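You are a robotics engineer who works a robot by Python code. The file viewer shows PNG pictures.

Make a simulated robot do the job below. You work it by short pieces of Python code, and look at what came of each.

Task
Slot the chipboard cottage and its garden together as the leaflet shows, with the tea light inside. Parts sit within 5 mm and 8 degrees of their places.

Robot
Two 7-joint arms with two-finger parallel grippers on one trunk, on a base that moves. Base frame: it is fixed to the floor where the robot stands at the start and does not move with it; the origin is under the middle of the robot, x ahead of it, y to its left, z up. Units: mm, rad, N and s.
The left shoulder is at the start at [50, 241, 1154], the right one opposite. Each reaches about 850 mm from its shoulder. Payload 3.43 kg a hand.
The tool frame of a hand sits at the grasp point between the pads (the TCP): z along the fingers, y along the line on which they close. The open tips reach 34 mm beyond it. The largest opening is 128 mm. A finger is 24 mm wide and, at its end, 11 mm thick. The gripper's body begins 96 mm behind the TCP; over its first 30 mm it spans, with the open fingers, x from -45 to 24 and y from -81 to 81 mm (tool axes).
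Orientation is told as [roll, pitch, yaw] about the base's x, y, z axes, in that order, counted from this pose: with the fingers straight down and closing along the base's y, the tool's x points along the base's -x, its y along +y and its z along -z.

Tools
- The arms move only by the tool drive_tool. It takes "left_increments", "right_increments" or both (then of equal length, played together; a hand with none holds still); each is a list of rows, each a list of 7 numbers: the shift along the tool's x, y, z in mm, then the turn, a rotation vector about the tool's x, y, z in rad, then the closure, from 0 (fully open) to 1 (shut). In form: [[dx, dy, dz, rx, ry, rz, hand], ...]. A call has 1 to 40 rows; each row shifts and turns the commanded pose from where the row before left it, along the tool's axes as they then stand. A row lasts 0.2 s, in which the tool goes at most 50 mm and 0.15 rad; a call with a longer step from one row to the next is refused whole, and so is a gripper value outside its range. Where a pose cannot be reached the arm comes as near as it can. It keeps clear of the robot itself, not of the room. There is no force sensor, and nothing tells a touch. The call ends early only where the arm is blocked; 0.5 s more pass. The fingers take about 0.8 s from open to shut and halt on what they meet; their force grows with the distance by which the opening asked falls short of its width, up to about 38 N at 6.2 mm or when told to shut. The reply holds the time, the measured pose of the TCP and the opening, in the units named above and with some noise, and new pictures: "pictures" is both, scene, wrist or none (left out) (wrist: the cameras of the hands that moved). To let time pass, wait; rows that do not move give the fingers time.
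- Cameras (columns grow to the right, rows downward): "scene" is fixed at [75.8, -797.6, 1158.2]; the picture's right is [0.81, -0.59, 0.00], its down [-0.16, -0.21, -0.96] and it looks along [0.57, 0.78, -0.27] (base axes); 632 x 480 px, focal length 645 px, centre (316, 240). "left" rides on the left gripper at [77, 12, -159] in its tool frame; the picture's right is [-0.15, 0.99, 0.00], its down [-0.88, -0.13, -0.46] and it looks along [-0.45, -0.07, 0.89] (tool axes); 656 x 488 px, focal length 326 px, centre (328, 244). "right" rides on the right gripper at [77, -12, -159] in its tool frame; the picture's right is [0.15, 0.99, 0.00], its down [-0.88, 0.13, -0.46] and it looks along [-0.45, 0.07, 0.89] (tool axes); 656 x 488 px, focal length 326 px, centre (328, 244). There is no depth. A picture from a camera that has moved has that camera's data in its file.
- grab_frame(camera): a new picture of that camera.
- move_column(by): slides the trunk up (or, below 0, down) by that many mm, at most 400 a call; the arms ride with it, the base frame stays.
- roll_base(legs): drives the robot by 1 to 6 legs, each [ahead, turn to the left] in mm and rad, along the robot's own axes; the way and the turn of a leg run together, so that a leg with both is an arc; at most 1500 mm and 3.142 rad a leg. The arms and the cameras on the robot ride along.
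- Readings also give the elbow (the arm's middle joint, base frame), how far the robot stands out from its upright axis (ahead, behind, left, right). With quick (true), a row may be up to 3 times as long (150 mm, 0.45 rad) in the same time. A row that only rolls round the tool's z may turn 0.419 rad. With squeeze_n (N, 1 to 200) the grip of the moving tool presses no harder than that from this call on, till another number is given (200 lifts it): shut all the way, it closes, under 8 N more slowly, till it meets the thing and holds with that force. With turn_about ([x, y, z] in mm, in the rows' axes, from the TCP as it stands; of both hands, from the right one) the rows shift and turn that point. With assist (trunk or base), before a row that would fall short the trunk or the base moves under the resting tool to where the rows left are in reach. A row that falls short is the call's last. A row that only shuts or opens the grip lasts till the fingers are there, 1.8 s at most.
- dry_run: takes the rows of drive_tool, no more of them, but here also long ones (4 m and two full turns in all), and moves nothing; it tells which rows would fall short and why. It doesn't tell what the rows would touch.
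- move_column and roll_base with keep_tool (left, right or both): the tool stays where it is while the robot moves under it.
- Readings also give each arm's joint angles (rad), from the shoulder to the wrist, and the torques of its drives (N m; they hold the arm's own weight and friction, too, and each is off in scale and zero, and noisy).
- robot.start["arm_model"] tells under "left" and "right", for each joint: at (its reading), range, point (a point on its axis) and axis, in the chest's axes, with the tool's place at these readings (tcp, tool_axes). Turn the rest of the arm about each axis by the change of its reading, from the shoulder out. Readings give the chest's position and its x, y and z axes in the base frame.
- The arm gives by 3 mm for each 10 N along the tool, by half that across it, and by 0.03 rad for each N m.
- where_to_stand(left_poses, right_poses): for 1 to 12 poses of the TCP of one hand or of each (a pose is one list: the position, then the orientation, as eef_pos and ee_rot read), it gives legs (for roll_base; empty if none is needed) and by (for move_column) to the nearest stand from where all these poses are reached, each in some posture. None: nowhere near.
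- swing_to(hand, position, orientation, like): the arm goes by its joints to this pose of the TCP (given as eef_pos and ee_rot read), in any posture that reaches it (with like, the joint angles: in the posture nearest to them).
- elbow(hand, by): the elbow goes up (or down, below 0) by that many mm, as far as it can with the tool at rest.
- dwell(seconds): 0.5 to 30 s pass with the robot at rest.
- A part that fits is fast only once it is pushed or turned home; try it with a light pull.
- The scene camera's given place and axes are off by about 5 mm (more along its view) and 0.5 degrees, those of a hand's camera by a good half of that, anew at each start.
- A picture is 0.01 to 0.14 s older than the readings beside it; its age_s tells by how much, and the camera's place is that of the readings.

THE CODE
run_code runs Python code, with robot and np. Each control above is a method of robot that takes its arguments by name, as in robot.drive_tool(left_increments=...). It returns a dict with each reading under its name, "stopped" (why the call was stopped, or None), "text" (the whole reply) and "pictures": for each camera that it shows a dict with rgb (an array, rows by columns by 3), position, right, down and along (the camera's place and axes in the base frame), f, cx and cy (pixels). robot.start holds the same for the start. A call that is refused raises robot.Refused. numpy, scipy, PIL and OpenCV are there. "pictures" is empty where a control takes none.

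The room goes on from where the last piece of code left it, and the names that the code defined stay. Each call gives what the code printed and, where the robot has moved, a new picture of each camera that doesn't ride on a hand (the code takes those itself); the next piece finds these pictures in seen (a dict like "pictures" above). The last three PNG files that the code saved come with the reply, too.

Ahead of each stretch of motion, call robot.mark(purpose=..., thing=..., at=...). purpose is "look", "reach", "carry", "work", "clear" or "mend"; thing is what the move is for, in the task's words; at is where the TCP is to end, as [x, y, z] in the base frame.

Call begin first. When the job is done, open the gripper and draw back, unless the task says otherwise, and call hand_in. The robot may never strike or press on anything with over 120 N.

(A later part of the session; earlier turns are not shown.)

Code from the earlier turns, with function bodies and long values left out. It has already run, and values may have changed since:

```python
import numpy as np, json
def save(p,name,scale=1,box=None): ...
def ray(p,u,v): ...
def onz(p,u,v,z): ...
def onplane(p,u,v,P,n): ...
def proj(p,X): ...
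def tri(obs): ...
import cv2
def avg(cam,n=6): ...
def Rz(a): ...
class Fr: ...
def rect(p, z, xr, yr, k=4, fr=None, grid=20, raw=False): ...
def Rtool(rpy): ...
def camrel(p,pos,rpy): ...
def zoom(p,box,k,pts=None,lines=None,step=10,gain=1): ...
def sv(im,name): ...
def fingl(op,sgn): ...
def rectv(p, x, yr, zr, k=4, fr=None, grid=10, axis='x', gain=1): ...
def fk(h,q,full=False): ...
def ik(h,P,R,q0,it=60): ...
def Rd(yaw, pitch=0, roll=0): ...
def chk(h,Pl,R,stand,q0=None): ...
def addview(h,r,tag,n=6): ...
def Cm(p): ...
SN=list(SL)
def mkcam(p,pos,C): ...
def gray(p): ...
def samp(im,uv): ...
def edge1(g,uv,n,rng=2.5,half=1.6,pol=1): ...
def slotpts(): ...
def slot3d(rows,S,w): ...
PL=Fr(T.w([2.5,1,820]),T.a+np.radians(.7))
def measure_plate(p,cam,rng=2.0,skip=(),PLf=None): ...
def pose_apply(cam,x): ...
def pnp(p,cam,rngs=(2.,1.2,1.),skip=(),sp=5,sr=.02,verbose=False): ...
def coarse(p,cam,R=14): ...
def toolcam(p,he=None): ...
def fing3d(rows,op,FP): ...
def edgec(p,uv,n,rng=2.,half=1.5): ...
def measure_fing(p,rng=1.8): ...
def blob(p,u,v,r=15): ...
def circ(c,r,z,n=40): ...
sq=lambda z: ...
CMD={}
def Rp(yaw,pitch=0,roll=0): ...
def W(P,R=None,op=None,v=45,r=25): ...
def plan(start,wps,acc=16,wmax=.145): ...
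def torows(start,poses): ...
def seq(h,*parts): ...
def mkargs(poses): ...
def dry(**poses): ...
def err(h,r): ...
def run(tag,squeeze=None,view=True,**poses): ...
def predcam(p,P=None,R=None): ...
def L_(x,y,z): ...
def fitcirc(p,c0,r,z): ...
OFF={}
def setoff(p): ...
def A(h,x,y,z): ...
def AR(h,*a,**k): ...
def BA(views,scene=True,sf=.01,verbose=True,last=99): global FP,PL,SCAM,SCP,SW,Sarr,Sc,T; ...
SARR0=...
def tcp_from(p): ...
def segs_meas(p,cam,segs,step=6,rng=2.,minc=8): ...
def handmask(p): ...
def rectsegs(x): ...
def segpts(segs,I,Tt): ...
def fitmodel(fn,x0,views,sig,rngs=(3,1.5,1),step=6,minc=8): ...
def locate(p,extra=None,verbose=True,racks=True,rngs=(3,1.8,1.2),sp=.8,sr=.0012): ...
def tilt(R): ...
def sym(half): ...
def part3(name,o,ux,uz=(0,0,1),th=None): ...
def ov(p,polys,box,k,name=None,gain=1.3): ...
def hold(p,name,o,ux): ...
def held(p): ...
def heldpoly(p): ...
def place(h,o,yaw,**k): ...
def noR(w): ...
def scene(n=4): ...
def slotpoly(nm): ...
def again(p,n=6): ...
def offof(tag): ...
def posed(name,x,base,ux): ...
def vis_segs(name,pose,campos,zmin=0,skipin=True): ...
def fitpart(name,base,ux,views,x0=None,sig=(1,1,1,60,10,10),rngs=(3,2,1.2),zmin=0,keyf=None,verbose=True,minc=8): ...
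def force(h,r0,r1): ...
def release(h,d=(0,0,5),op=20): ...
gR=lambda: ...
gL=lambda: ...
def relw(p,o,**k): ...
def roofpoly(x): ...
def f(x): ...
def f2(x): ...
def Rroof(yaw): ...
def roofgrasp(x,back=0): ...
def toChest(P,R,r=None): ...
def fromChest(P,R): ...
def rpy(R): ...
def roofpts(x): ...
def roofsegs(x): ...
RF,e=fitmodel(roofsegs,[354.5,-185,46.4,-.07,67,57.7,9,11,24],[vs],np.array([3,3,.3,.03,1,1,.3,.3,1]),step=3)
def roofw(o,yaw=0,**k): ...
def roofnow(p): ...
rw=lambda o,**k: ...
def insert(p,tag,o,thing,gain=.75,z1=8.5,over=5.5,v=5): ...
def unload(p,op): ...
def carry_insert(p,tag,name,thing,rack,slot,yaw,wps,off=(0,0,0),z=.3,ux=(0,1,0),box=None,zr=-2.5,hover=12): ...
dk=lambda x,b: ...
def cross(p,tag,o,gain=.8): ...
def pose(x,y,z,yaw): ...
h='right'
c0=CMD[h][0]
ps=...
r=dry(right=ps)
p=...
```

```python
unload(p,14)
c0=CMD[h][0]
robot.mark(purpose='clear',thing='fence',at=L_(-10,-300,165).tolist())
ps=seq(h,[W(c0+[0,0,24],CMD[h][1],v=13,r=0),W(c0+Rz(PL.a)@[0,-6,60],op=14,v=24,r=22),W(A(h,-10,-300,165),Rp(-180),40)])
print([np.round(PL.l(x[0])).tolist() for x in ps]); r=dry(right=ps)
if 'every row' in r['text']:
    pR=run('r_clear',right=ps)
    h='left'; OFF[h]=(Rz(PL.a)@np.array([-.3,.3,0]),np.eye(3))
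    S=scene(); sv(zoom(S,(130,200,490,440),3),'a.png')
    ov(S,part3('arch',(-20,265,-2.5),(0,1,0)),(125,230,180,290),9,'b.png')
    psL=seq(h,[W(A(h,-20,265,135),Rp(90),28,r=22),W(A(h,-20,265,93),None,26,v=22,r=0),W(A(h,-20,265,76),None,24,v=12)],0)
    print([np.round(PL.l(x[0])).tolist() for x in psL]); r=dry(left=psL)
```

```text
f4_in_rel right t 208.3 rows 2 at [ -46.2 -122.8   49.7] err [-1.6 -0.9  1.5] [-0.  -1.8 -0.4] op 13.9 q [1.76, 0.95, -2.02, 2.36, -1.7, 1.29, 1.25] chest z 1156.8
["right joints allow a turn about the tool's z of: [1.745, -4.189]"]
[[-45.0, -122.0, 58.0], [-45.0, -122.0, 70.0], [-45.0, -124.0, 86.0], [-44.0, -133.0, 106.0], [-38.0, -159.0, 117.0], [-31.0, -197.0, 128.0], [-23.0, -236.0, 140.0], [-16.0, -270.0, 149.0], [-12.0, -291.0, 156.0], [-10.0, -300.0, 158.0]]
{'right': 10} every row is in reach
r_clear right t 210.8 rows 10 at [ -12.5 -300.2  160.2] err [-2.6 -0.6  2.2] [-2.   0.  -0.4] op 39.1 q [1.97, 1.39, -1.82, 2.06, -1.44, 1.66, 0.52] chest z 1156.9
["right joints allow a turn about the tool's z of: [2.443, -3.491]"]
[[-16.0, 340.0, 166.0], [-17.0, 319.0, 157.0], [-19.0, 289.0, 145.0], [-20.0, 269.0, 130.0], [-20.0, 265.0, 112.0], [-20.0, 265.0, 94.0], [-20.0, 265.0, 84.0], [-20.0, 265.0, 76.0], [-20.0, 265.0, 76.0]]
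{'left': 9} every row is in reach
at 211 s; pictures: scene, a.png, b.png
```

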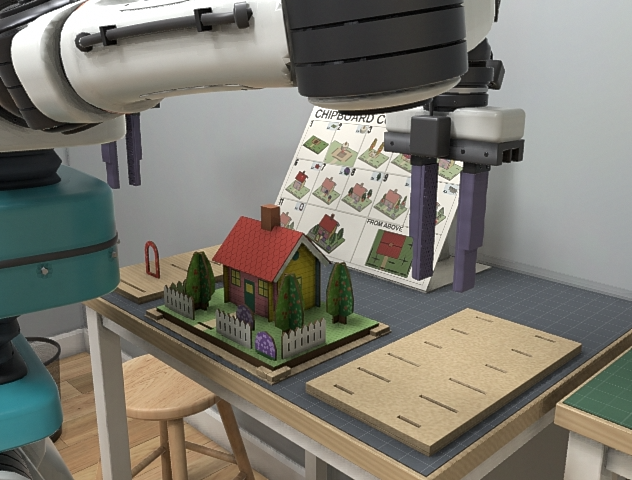

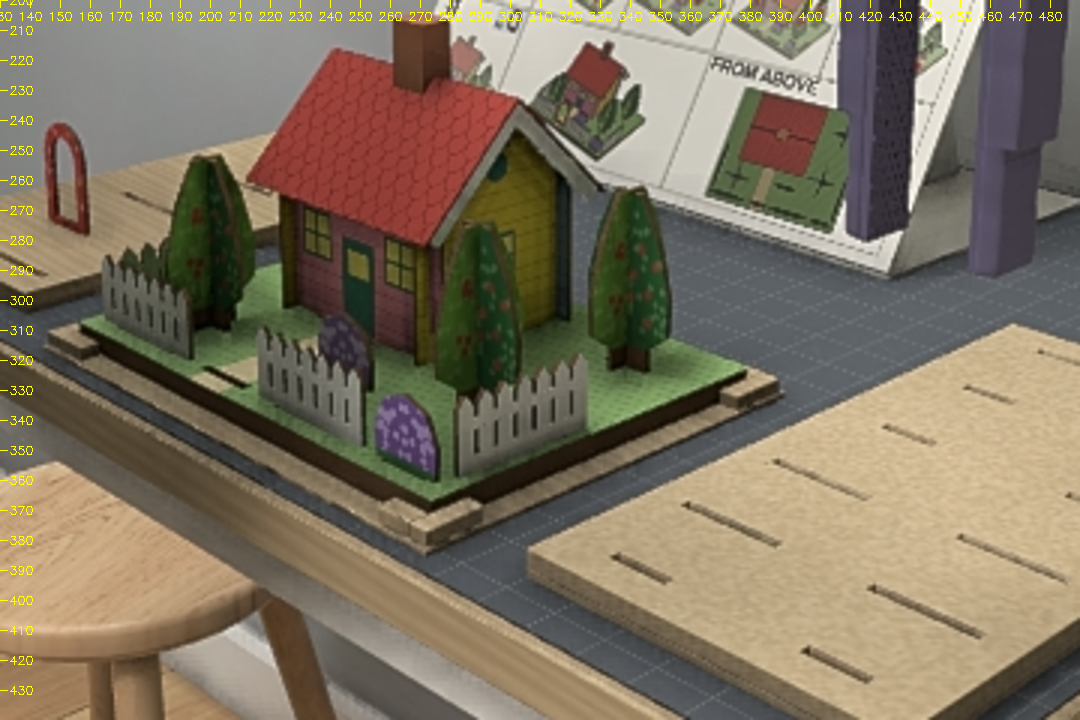

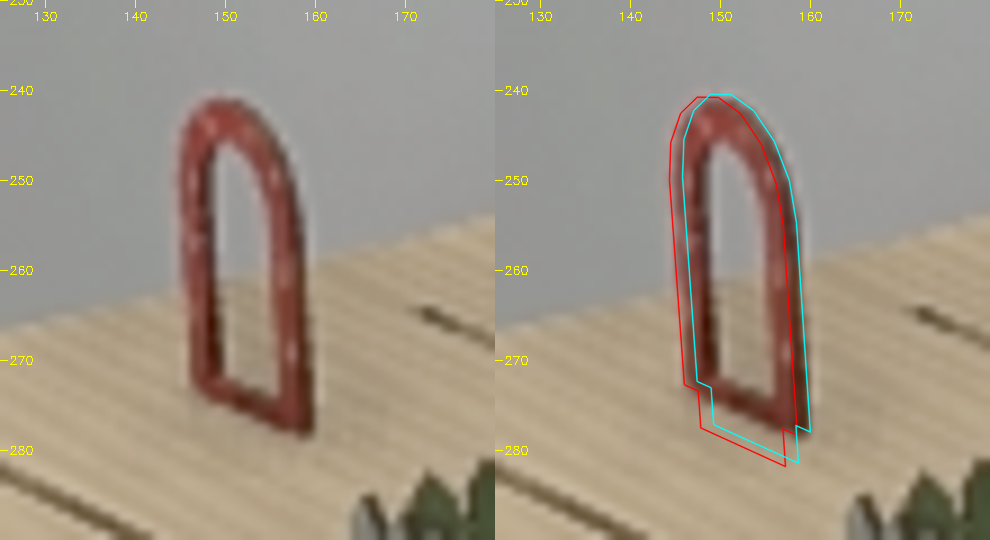

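```python
robot.mark(purpose='reach',thing='arch',at=L_(-20,265,76).tolist())
p=run('arch_grip',left=psL); locate(p); S=scene()
ov(S,part3('arch',(-20,265,-2.5),(0,1,0)),(120,220,185,290),8,'a.png'); ov(p,part3('arch',(-20,265,-2.5),(0,1,0)),(290,150,370,240),6,'b.png')
```

```text
arch_grip left t 213.7 rows 9 at [-20.1 264.9  74.7] err [ 0.2 -0.4 -1.3] [-1.   4.  -1.8] op 1.8 q [1.65, 0.94, -1.81, 2.47, -1.67, 1.43, 0.1] chest z 1159.1
["left joints allow a turn about the tool's z of: [2.967, -2.793]"]
 loc arch_grip [-20.29 264.91  75.22] tilt [-1.05  4.05 89.99] d [-0.18  0.03  0.51] [-0.06  0.05  1.56] n 0 124 mad None 0.09 sd [0.14 0.1  0.18]
at 214 s; pictures: scene, a.png, b.png
```

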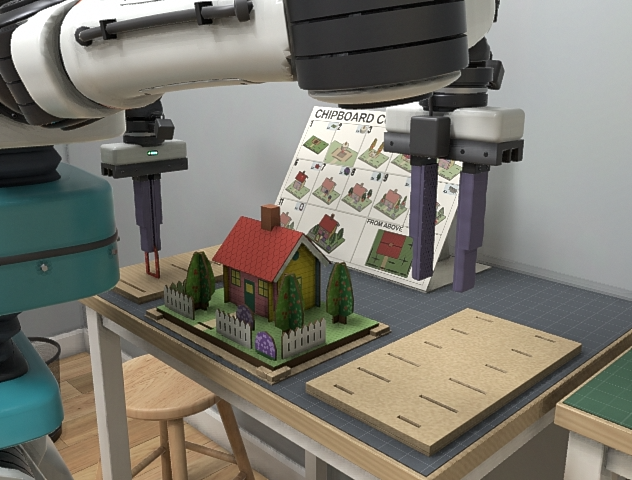

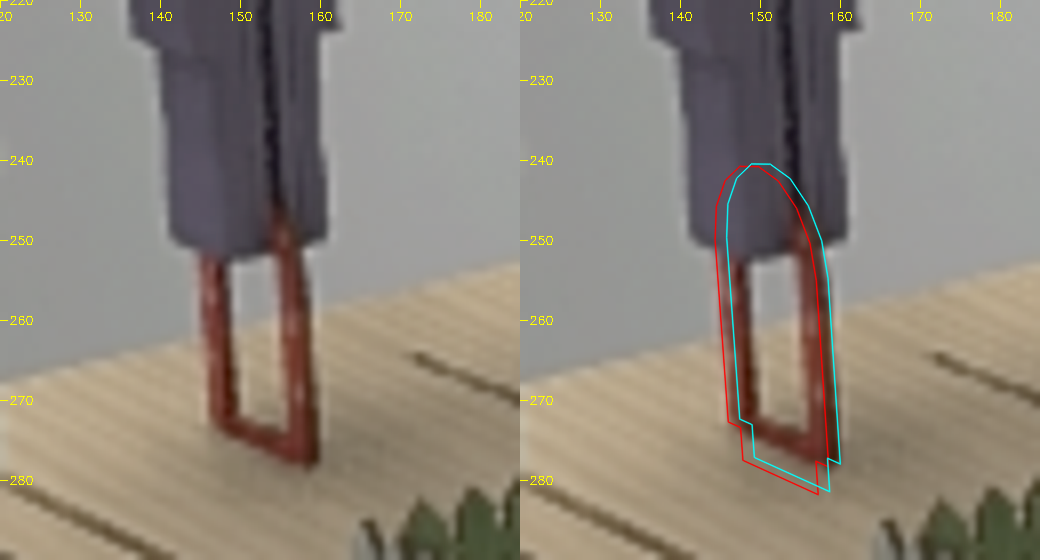

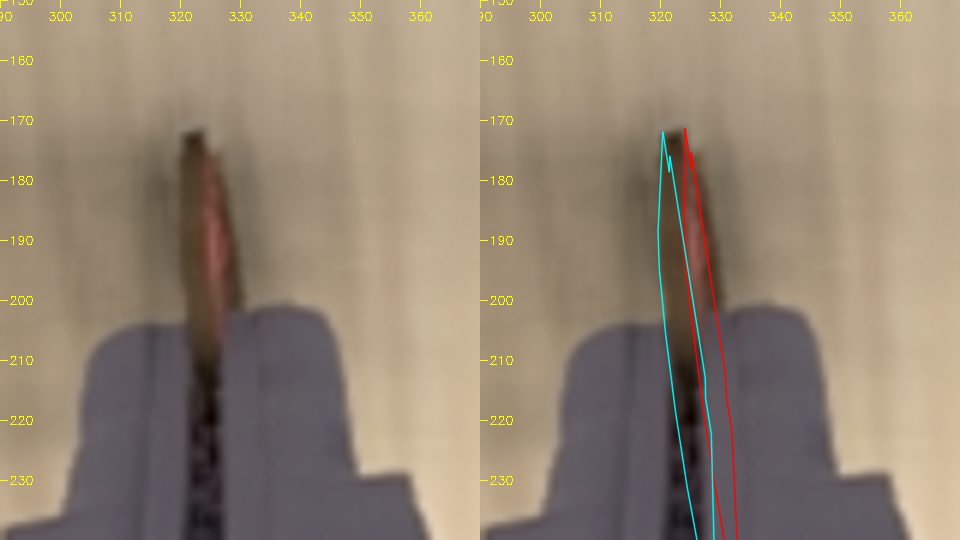

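```python
p=carry_insert(p,'arch','arch','arch',(-20,265),'arch',90,
  wps=lambda c0:[W(c0+[0,0,14],v=9,r=0),W(c0+[0,0,66],CMD[h][1],r=26),noR(place(h,(-72,130,86),90,r=35)),place(h,(-83,25,78),90,r=18)],off=(-.2,.2,0))
```

```text
in hand [-0.2 -0.6 77.7] [    1.1     4.1 -1000. ]
[[-20.0, 265.0, 84.0], [-20.0, 265.0, 94.0], [-20.0, 265.0, 115.0], [-26.0, 250.0, 144.0], [-42.0, 210.0, 151.0], [-57.0, 170.0, 157.0], [-70.0, 129.0, 162.0], [-77.0, 86.0, 160.0], [-81.0, 50.0, 158.0], [-83.0, 30.0, 152.0], [-83.0, 25.0, 140.0], [-83.0, 25.0, 126.0], [-83.0, 25.0, 113.0], [-83.0, 25.0, 99.0], [-83.0, 25.0, 90.0]]
{'left': 15} every row is in reach
arch_over left t 217.2 rows 15 at [-82.3  24.8  90.8] err [ 0.9 -0.3  1.1] [ 0.1  2.  -3.8] op 1.8 q [1.74, -0.03, -1.73, 2.0, -1.48, 1.34, 0.57] chest z 1155.1
["left joints allow a turn about the tool's z of: [3.491, -2.443]"]
 loc arch_over [-82.26  24.81  90.82] tilt [-0.99  2.   89.78] d [0. 0. 0.] [0. 0. 0.] n 0 0 mad None None sd [0.8 0.8 0.8]
[-82.4  24.9  13.1]
arch_in left t 218.5 rows 5 at [-83.8  24.5  78.1] err [-0.2 -0.6  6.7] [ 0.1 -2.   0.2] op 1.8 q [1.73, -0.04, -1.76, 1.99, -1.51, 1.33, 0.58] chest z 1155.4
["left joints allow a turn about the tool's z of: [3.491, -2.443]"]
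 loc arch_in [-83.92  24.54  78.11] tilt [-1.   -1.98 90.01] d [-0.1  -0.02 -0.  ] [-0.    0.02 -0.  ] n 1 0 mad 0.01 None sd [0.24 0.79 0.8 ]
 held [-83.8  24.6   0.4] force [ 3.1  3.1 17.3]
at 219 s; pictures: scene, a.png, b.png
```

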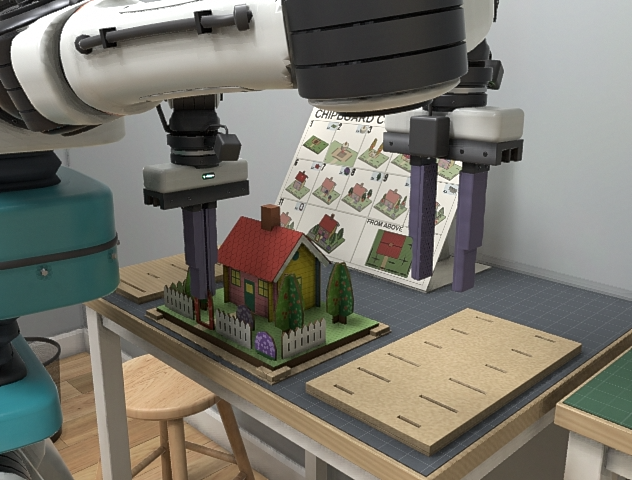

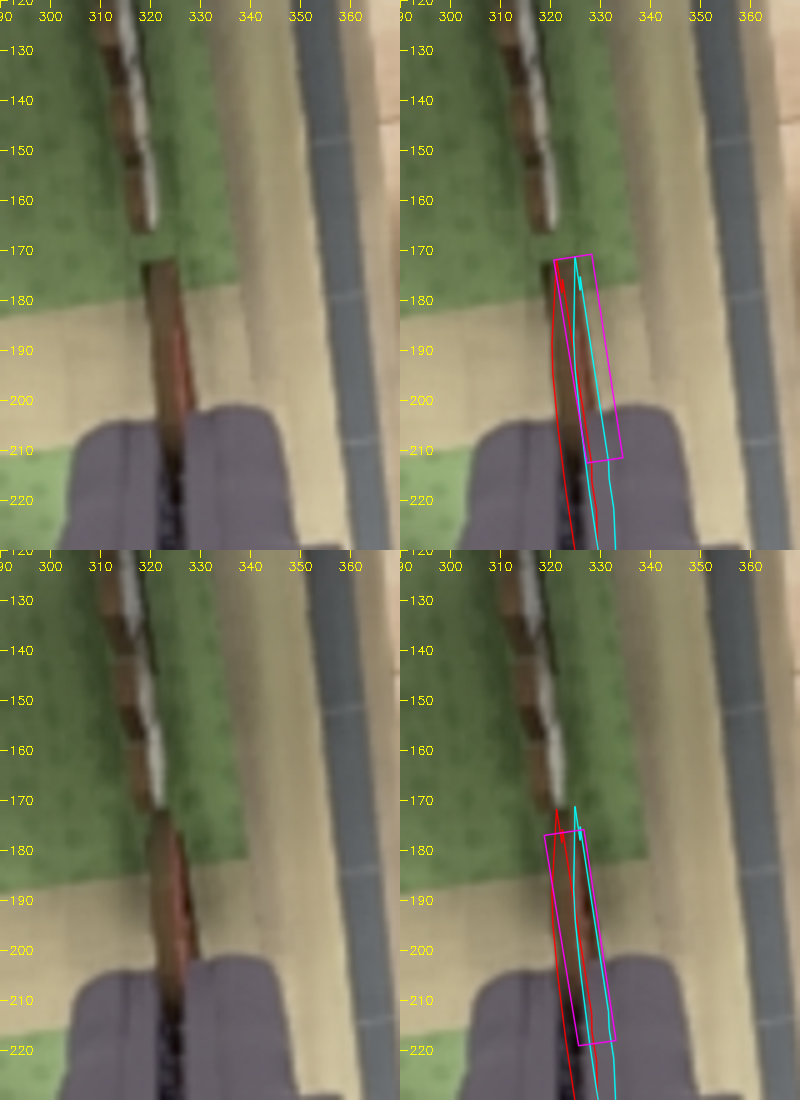

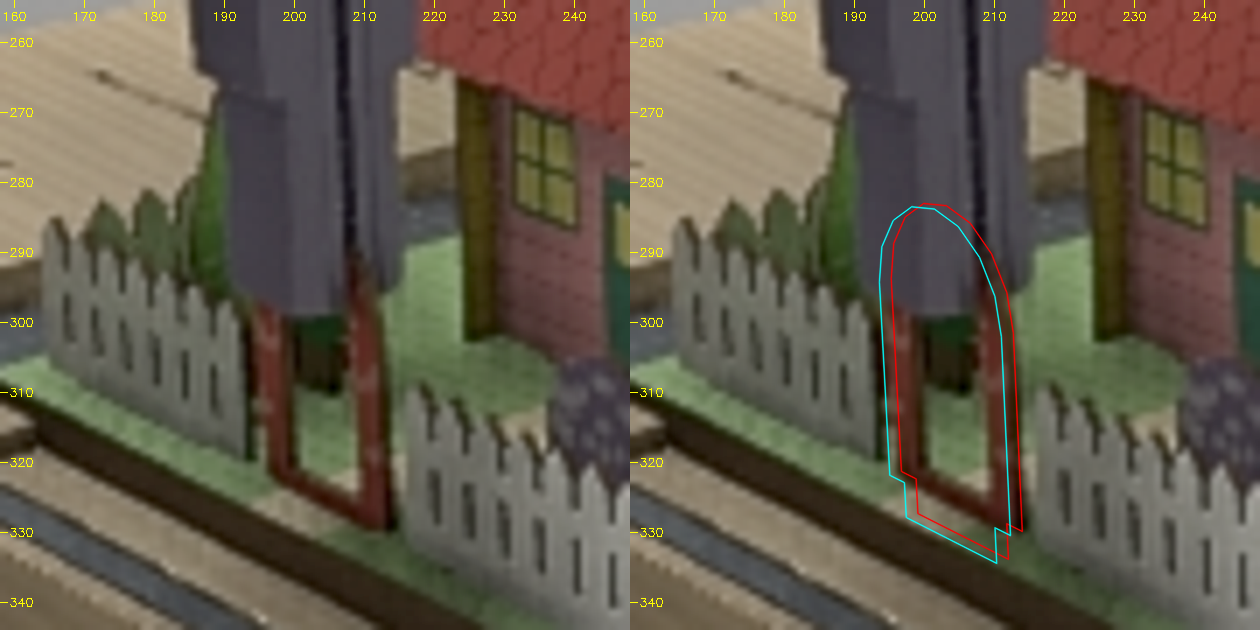

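```python
unload(p,18)
c0=CMD[h][0]; OFF[h]=(np.zeros(3),np.eye(3))
robot.mark(purpose='clear',thing='arch',at=L_(-50,180,235).tolist())
ps=seq(h,[W(c0+[0,0,24],CMD[h][1],v=13,r=0),W(c0+[0,0,84],op=20,v=28,r=30),W(A(h,-50,180,235),Rp(90),60)])
print([np.round(PL.l(x[0])).tolist() for x in ps]); r=dry(left=ps)
if 'every row' in r['text']:
    pL=run('l_clear',left=ps); locate(pL); S=scene(8)
    sv(zoom(S,(140,195,400,395),5),'a.png'); sv(zoom(pL,(100,0,500,260),3),'b.png')
```

```text
arch_in_rel left t 219.4 rows 2 at [-83.3  25.   78.2] err [-0.1 -0.6  0.3] [ 0.1  2.  -1.8] op 17.7 q [1.73, -0.04, -1.76, 1.99, -1.51, 1.33, 0.58] chest z 1155.0
["left joints allow a turn about the tool's z of: [3.491, -2.443]"]
[[-83.0, 26.0, 88.0], [-83.0, 26.0, 101.0], [-83.0, 26.0, 119.0], [-83.0, 27.0, 146.0], [-80.0, 43.0, 169.0], [-72.0, 78.0, 187.0], [-64.0, 116.0, 205.0], [-56.0, 150.0, 221.0], [-52.0, 171.0, 231.0], [-50.0, 180.0, 235.0]]
{'left': 10} every row is in reach
l_clear left t 222.8 rows 10 at [-49.  180.2 234.1] err [ 1.   0.2 -0.9] [-2.   7.  -1.8] op 59.5 q [1.94, 0.57, -1.39, 2.29, -1.09, 1.64, 0.33] chest z 1153.9
["left joints allow a turn about the tool's z of: [3.491, -3.316]"]
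 loc l_clear [-49.09 180.13 233.81] tilt [-2.78  6.5  89.94] d [-0.12 -0.12 -0.3 ] [-0.71 -0.61  0.71] n 0 137 mad None 0.07 sd [0.3  0.26 0.31]
at 223 s; pictures: scene, a.png, b.png
```

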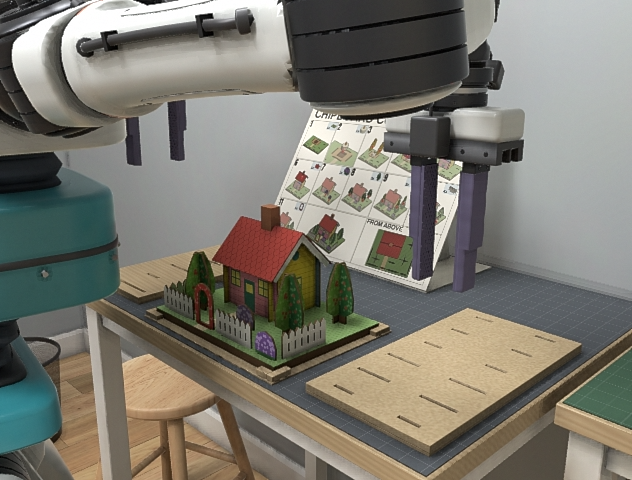

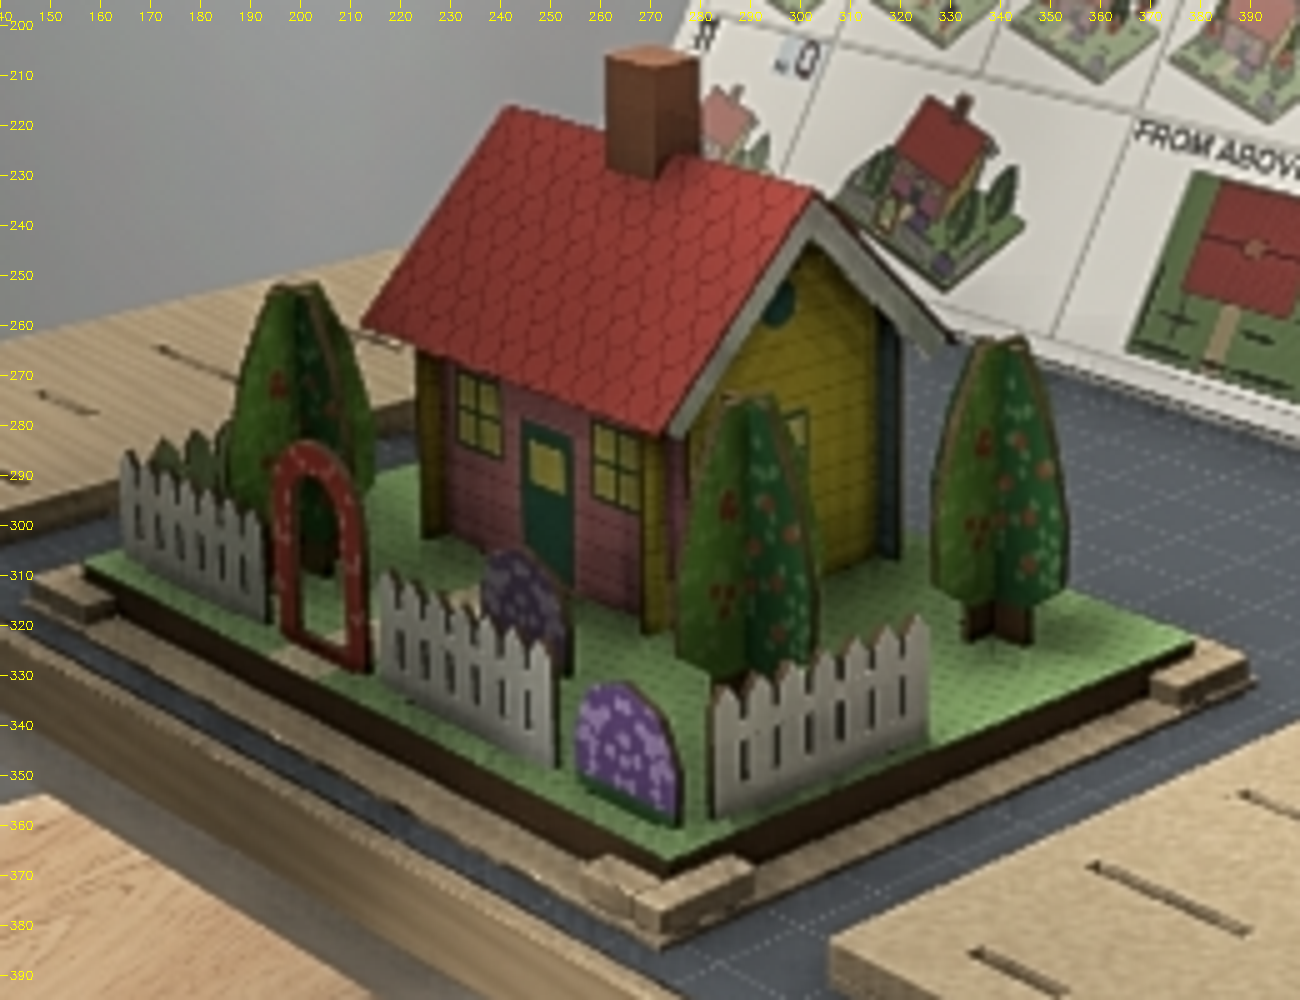

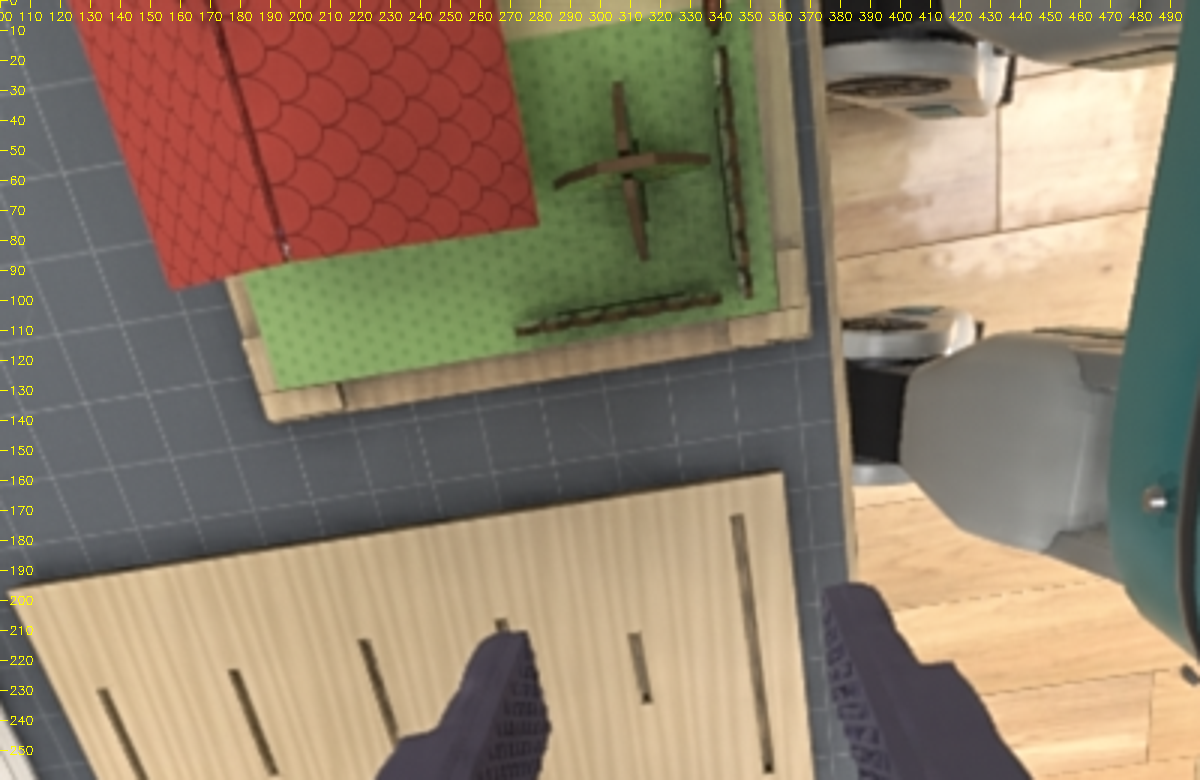

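```python
sl=lambda n:(*SARR0[SN.index(n),:2],.3)
parts=[('fence','fenFL',(0,1,0)),('fence','fenFR',(0,1,0)),('fence','fenL',(1,0,0)),('fence','fenR',(1,0,0)),('arch','arch',(0,1,0)),('bush','bush1',(0,1,0)),('bush','bush2',(0,1,0))]
for t in ['tree1','tree2','tree3']: parts+=[('dark',t,(0,1,0)),('light',t,(1,0,0))]
polys=[]
for n,s,u in parts: polys+=part3(n,sl(s),u)
polys+=roofpoly([35,25,122.2,0,*RF[4:]])
sv(zoom(S,(140,195,400,395),5,lines=[proj(S['cam'],PL.w(q)) for q in polys],gain=1.2),'a.png')
sv(zoom(pL,(140,0,380,140),5,lines=[proj(pL['cam'],PL.w(q)) for q in polys],gain=1.2),'b.png')
l=robot.grab_frame(camera='left')['pictures']['left']['rgb']; rr=robot.grab_frame(camera='right')['pictures']['right']['rgb']
sv(np.hstack([l,rr]),'c.png')
```

```text
at 223 s; pictures: a.png, b.png, c.png
```

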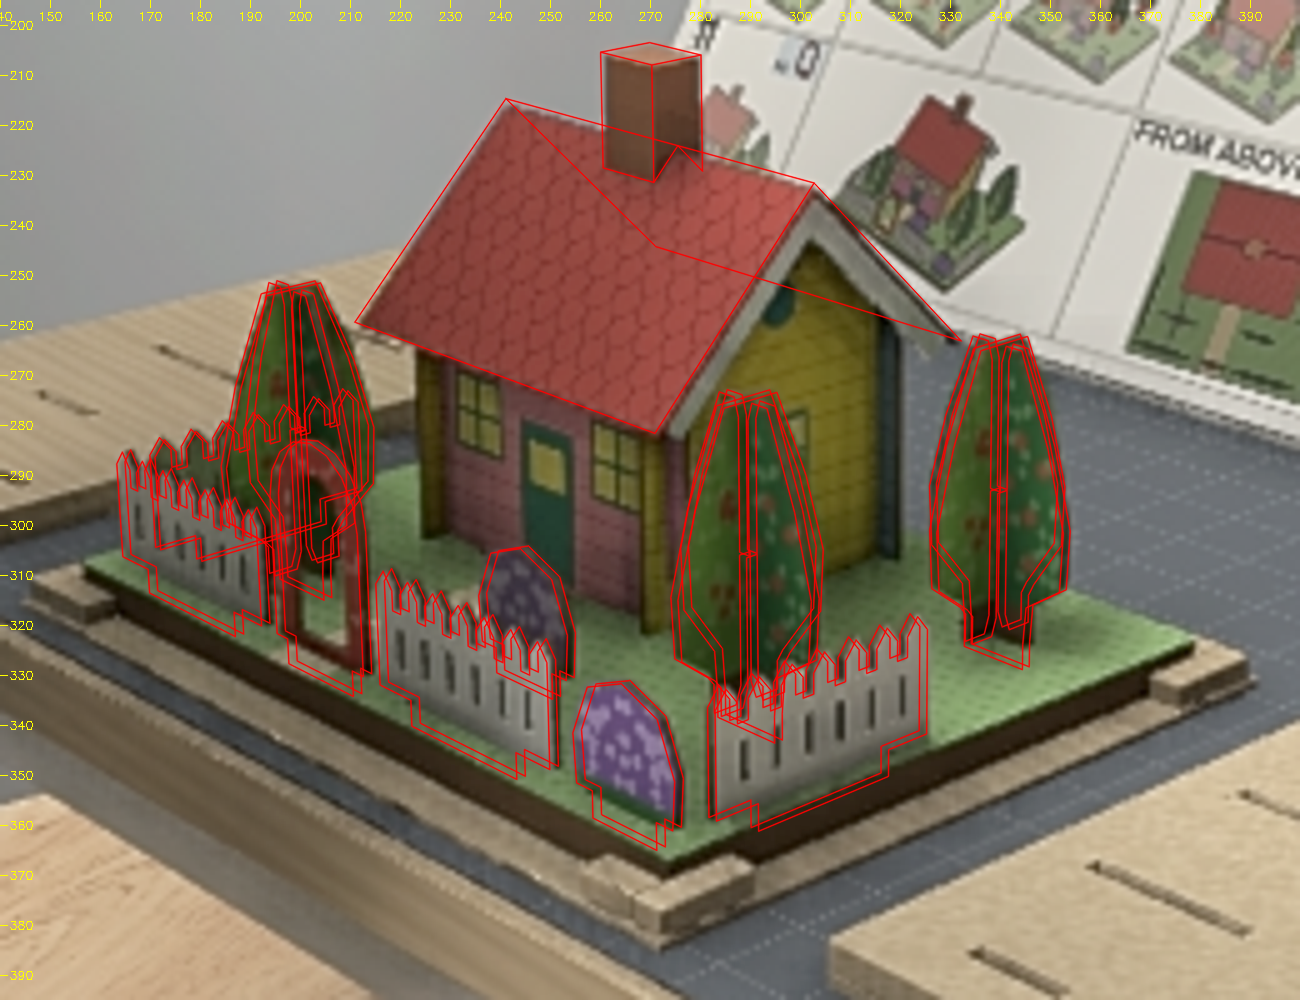

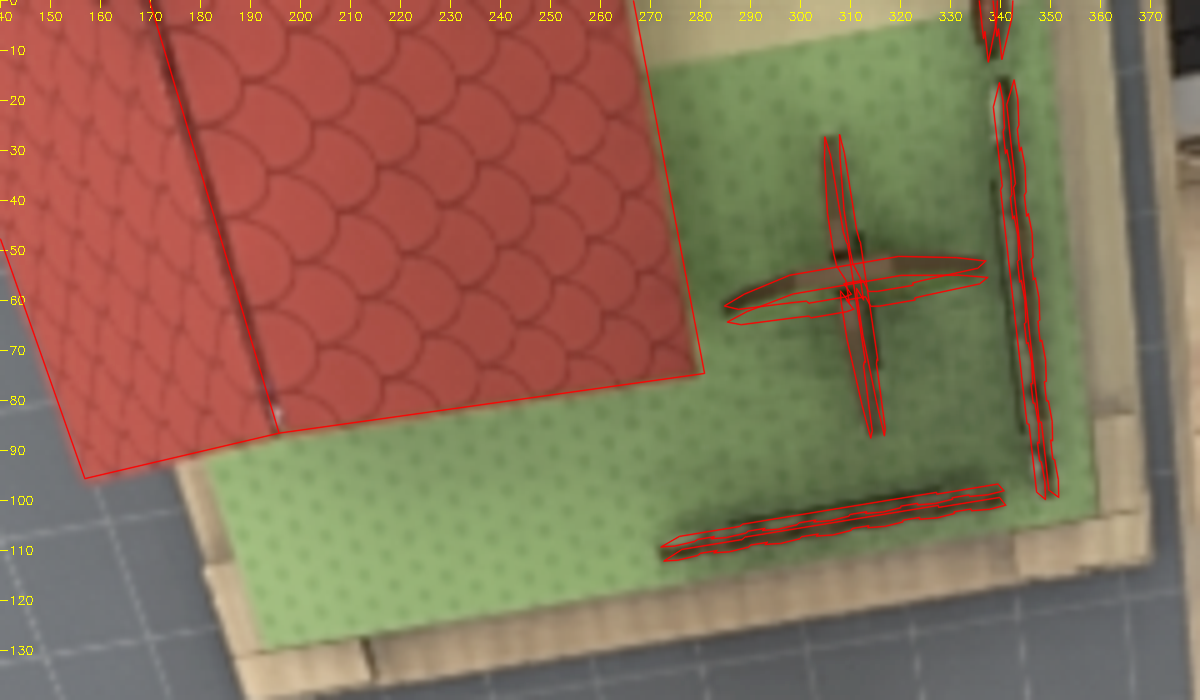

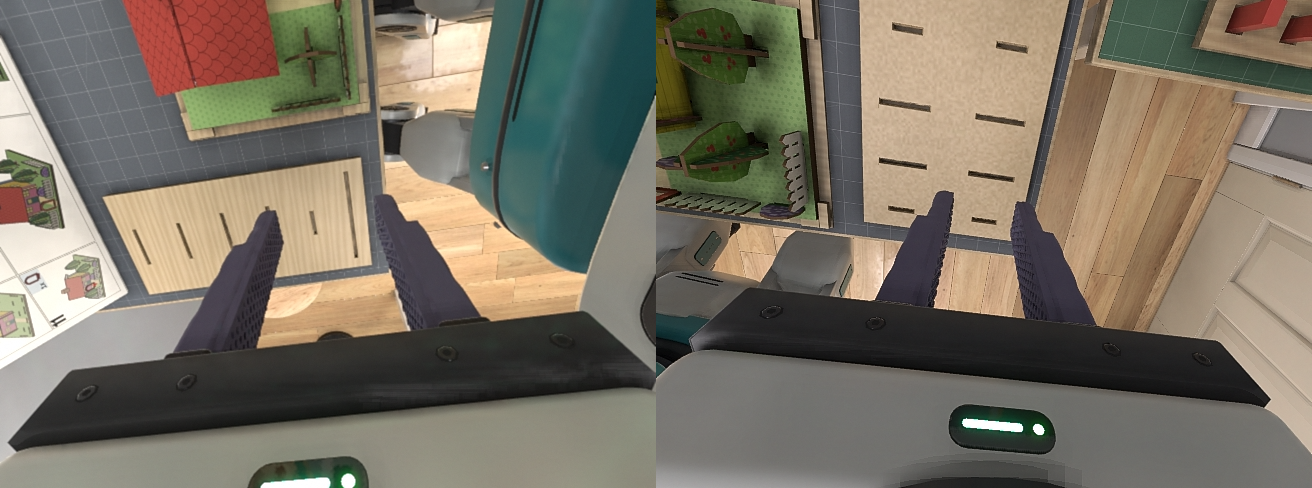

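```python
a=np.rot90(l[120:350,0:130],1); a=cv2.resize(np.ascontiguousarray(a),None,fx=5,fy=5,interpolation=cv2.INTER_CUBIC); sv(a,'a.png')
b=cv2.resize(np.ascontiguousarray(rr[0:250,0:200]),None,fx=4,fy=4,interpolation=cv2.INTER_CUBIC); c=cv2.resize(np.ascontiguousarray(rr[0:250,456:656]),None,fx=4,fy=4,interpolation=cv2.INTER_CUBIC); sv(np.hstack([b,c]),'b.png')
locate(pR)
for n,s,u in parts:
    vs=[S]+([pL] if s in('fenFL','fenL','tree1') else [])+([pR] if s in('fenFR','fenR','tree2','tree3','bush2') else [])
    try:
        print(s,end=''); fitpart(n,sl(s),u,vs,sig=(2,2,2,80,40,40))
    except Exception as e: print(' fit failed',e)
```

```text
loc r_clear [ -11.86 -299.4   160.74] tilt [  -1.46   -0.19 -180.  ] d [0.5  0.86 0.52] [ 0.56 -0.11  0.41] n 0 77 mad None 0.14 sd [0.3  0.22 0.25]
fenFL fit fence [-83.55  87.22   0.67] lean,rock,yaw mrad [ -6.96 -19.55 -23.56] [(25, 0.12), (18, 0.2)]
fenFR fit fence [-83.34 -37.57  -0.75] lean,rock,yaw mrad [-19.41 -21.7  -11.83] [(23, 0.31), (31, 0.11)]
fenL fit fence [-38.13 123.74  -2.16] lean,rock,yaw mrad [ 66.12 -50.84  10.66] [(23, 0.65), (25, 0.09)]
fenR fit fence [ -37.86 -123.16    0.76] lean,rock,yaw mrad [ 13.34 -11.72  16.71] [(22, 0.07), (33, 0.16)]
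arch fit arch [-82.87  24.84   0.36] lean,rock,yaw mrad [ 4.7   3.89 11.61] [(46, 0.16)]
bush1 fit bush [-46.14 -15.97  -0.11] lean,rock,yaw mrad [ 4.47 -7.84  9.73] [(35, 0.19)]
bush2 fit bush [ -82.6  -101.86    0.1 ] lean,rock,yaw mrad [ 3.88 19.14  9.56] [(41, 0.17), (36, 0.29)]
tree1 fit dark [-49.78  84.3    2.51] lean,rock,yaw mrad [ 3.42 26.54  7.02] [(71, 0.35), (75, 0.32)]
tree1 fit light [-50.2   81.3    1.18] lean,rock,yaw mrad [ -4.37 -11.09  -3.54] [(100, 0.46), (116, 0.2)]
tree2 fit dark [-22.46 -77.91   4.39] lean,rock,yaw mrad [11.63 11.93  2.58] [(76, 0.43), (82, 0.31)]
tree2 fit light [-22.7  -77.82   1.11] lean,rock,yaw mrad [ 4.85 -8.25  9.67] [(94, 0.4), (100, 0.27)]
tree3 fit dark [ 56.81 -90.66   0.77] lean,rock,yaw mrad [14.16 11.48 18.02] [(85, 0.34), (93, 0.32)]
tree3 fit light [ 57.11 -89.83   1.28] lean,rock,yaw mrad [  5.46 -11.64 -15.76] [(87, 0.39), (92, 0.41)]
at 223 s; pictures: a.png, b.png
```

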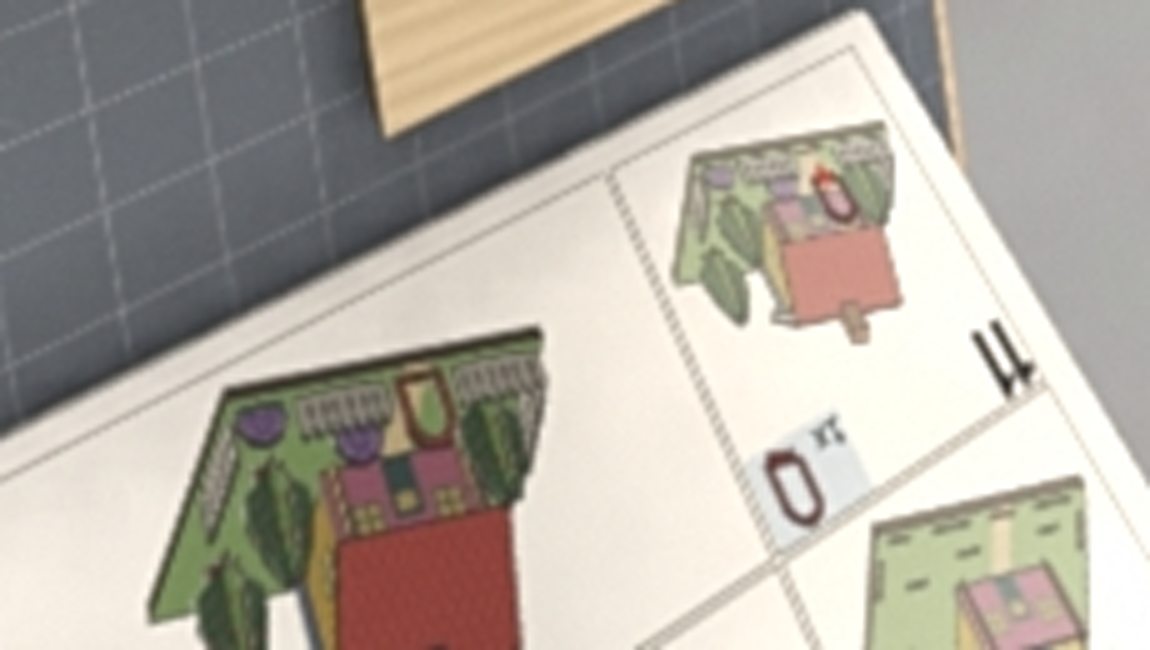

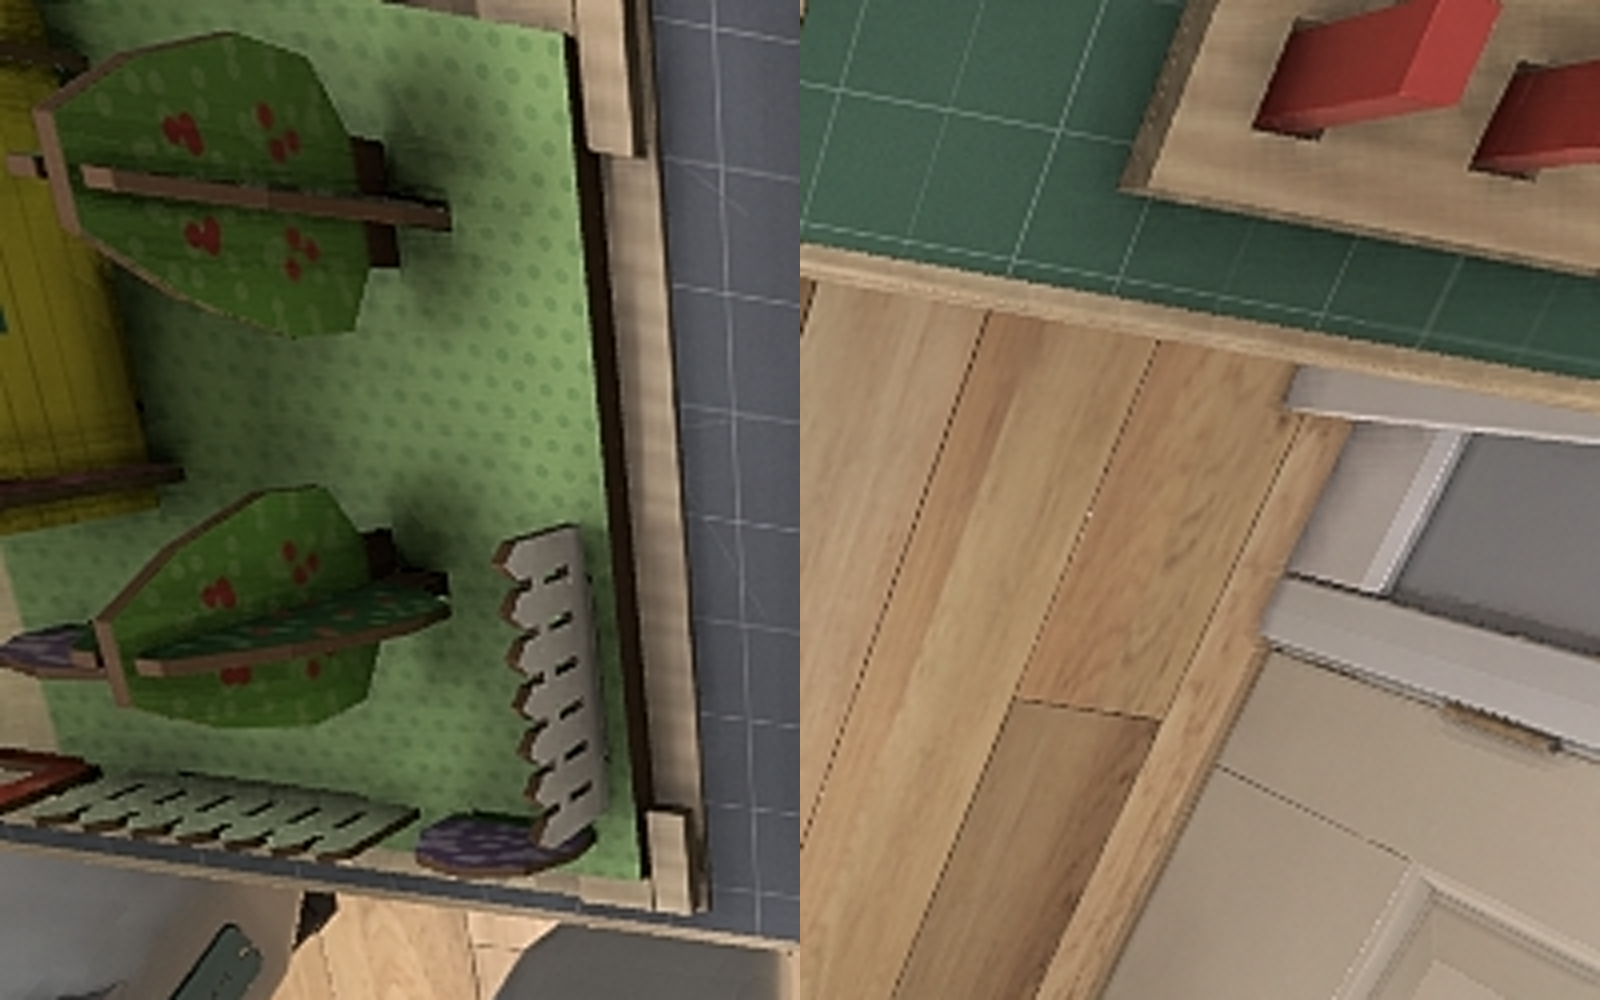

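```python
P2=part3('dark',sl('tree2'),(0,1,0))+part3('dark',sl('tree3'),(0,1,0))
ov(pR,P2,(0,0,130,190),5,'a.png')
P1=part3('dark',sl('tree2'),(0,1,0))+part3('dark',sl('tree1'),(0,1,0))+part3('fence',sl('fenL'),(1,0,0))
a=ov(S,P1,(265,265,315,335),10); b=ov(S,P1,(162,243,222,313),10)
sv(a,'b.png'); sv(b,'c.png')
```

```text
at 223 s; pictures: a.png, b.png, c.png
```

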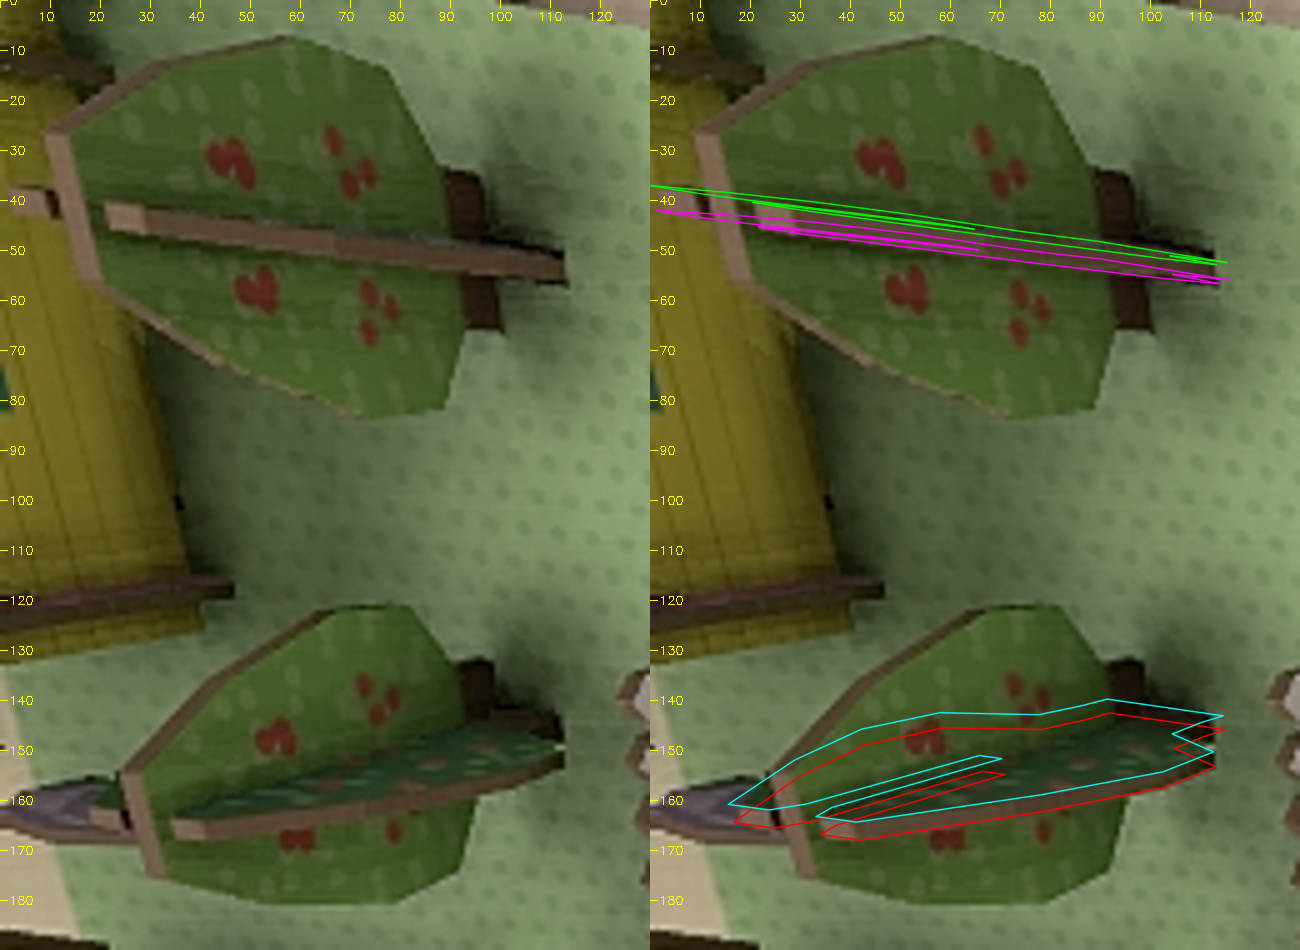

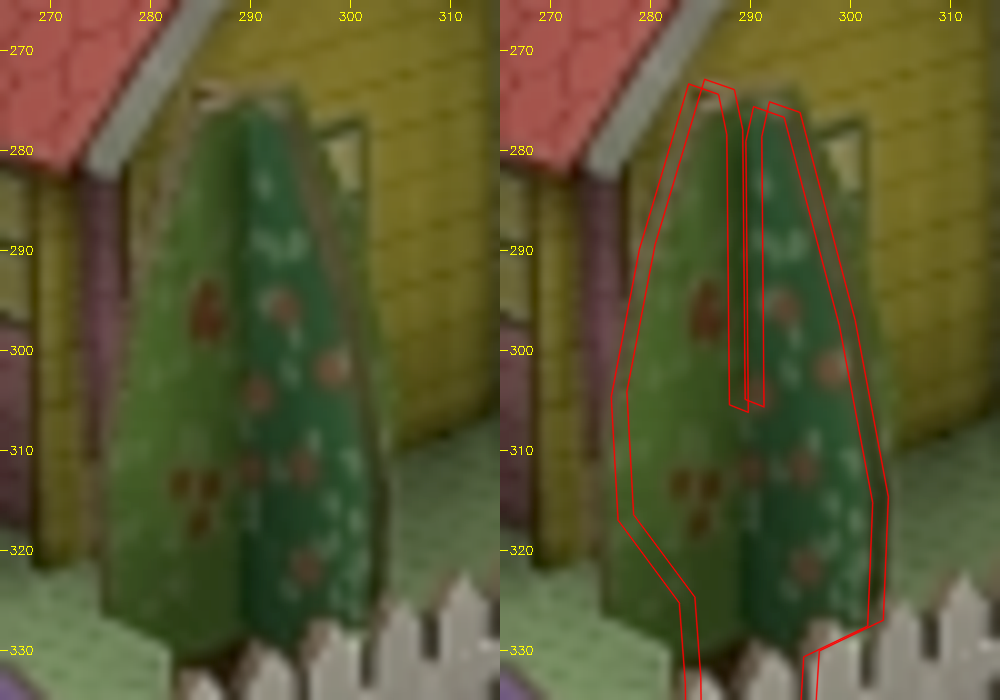

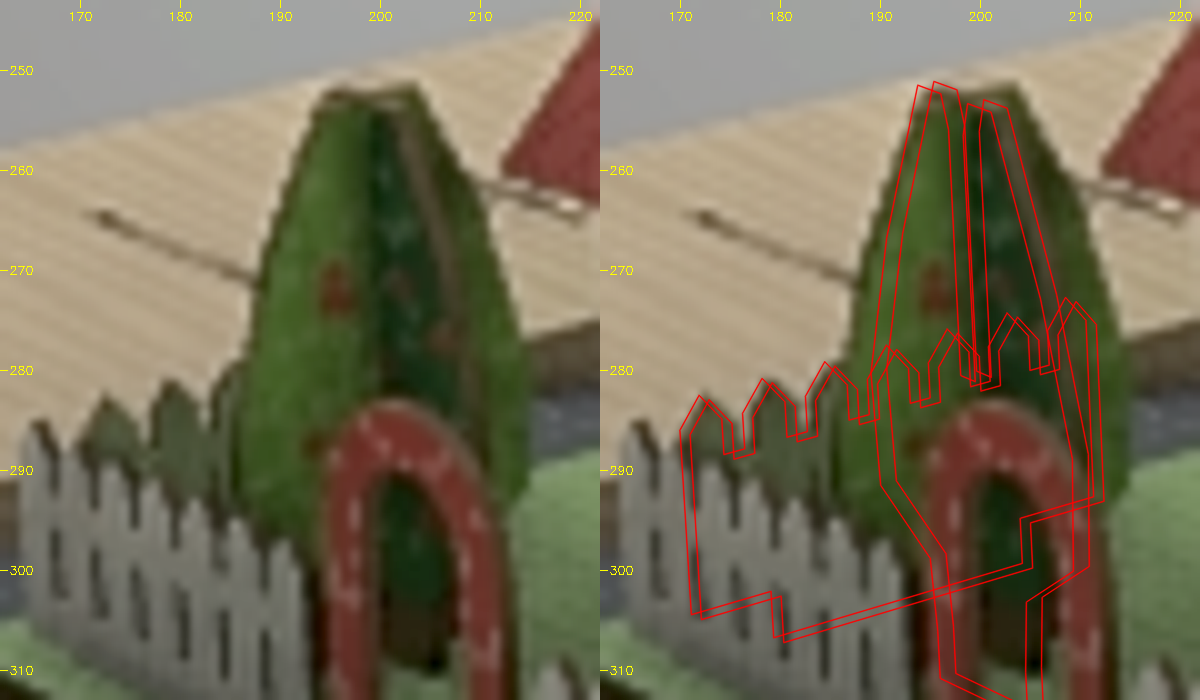

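Request:
hand_in()

```text
Handed in.
```

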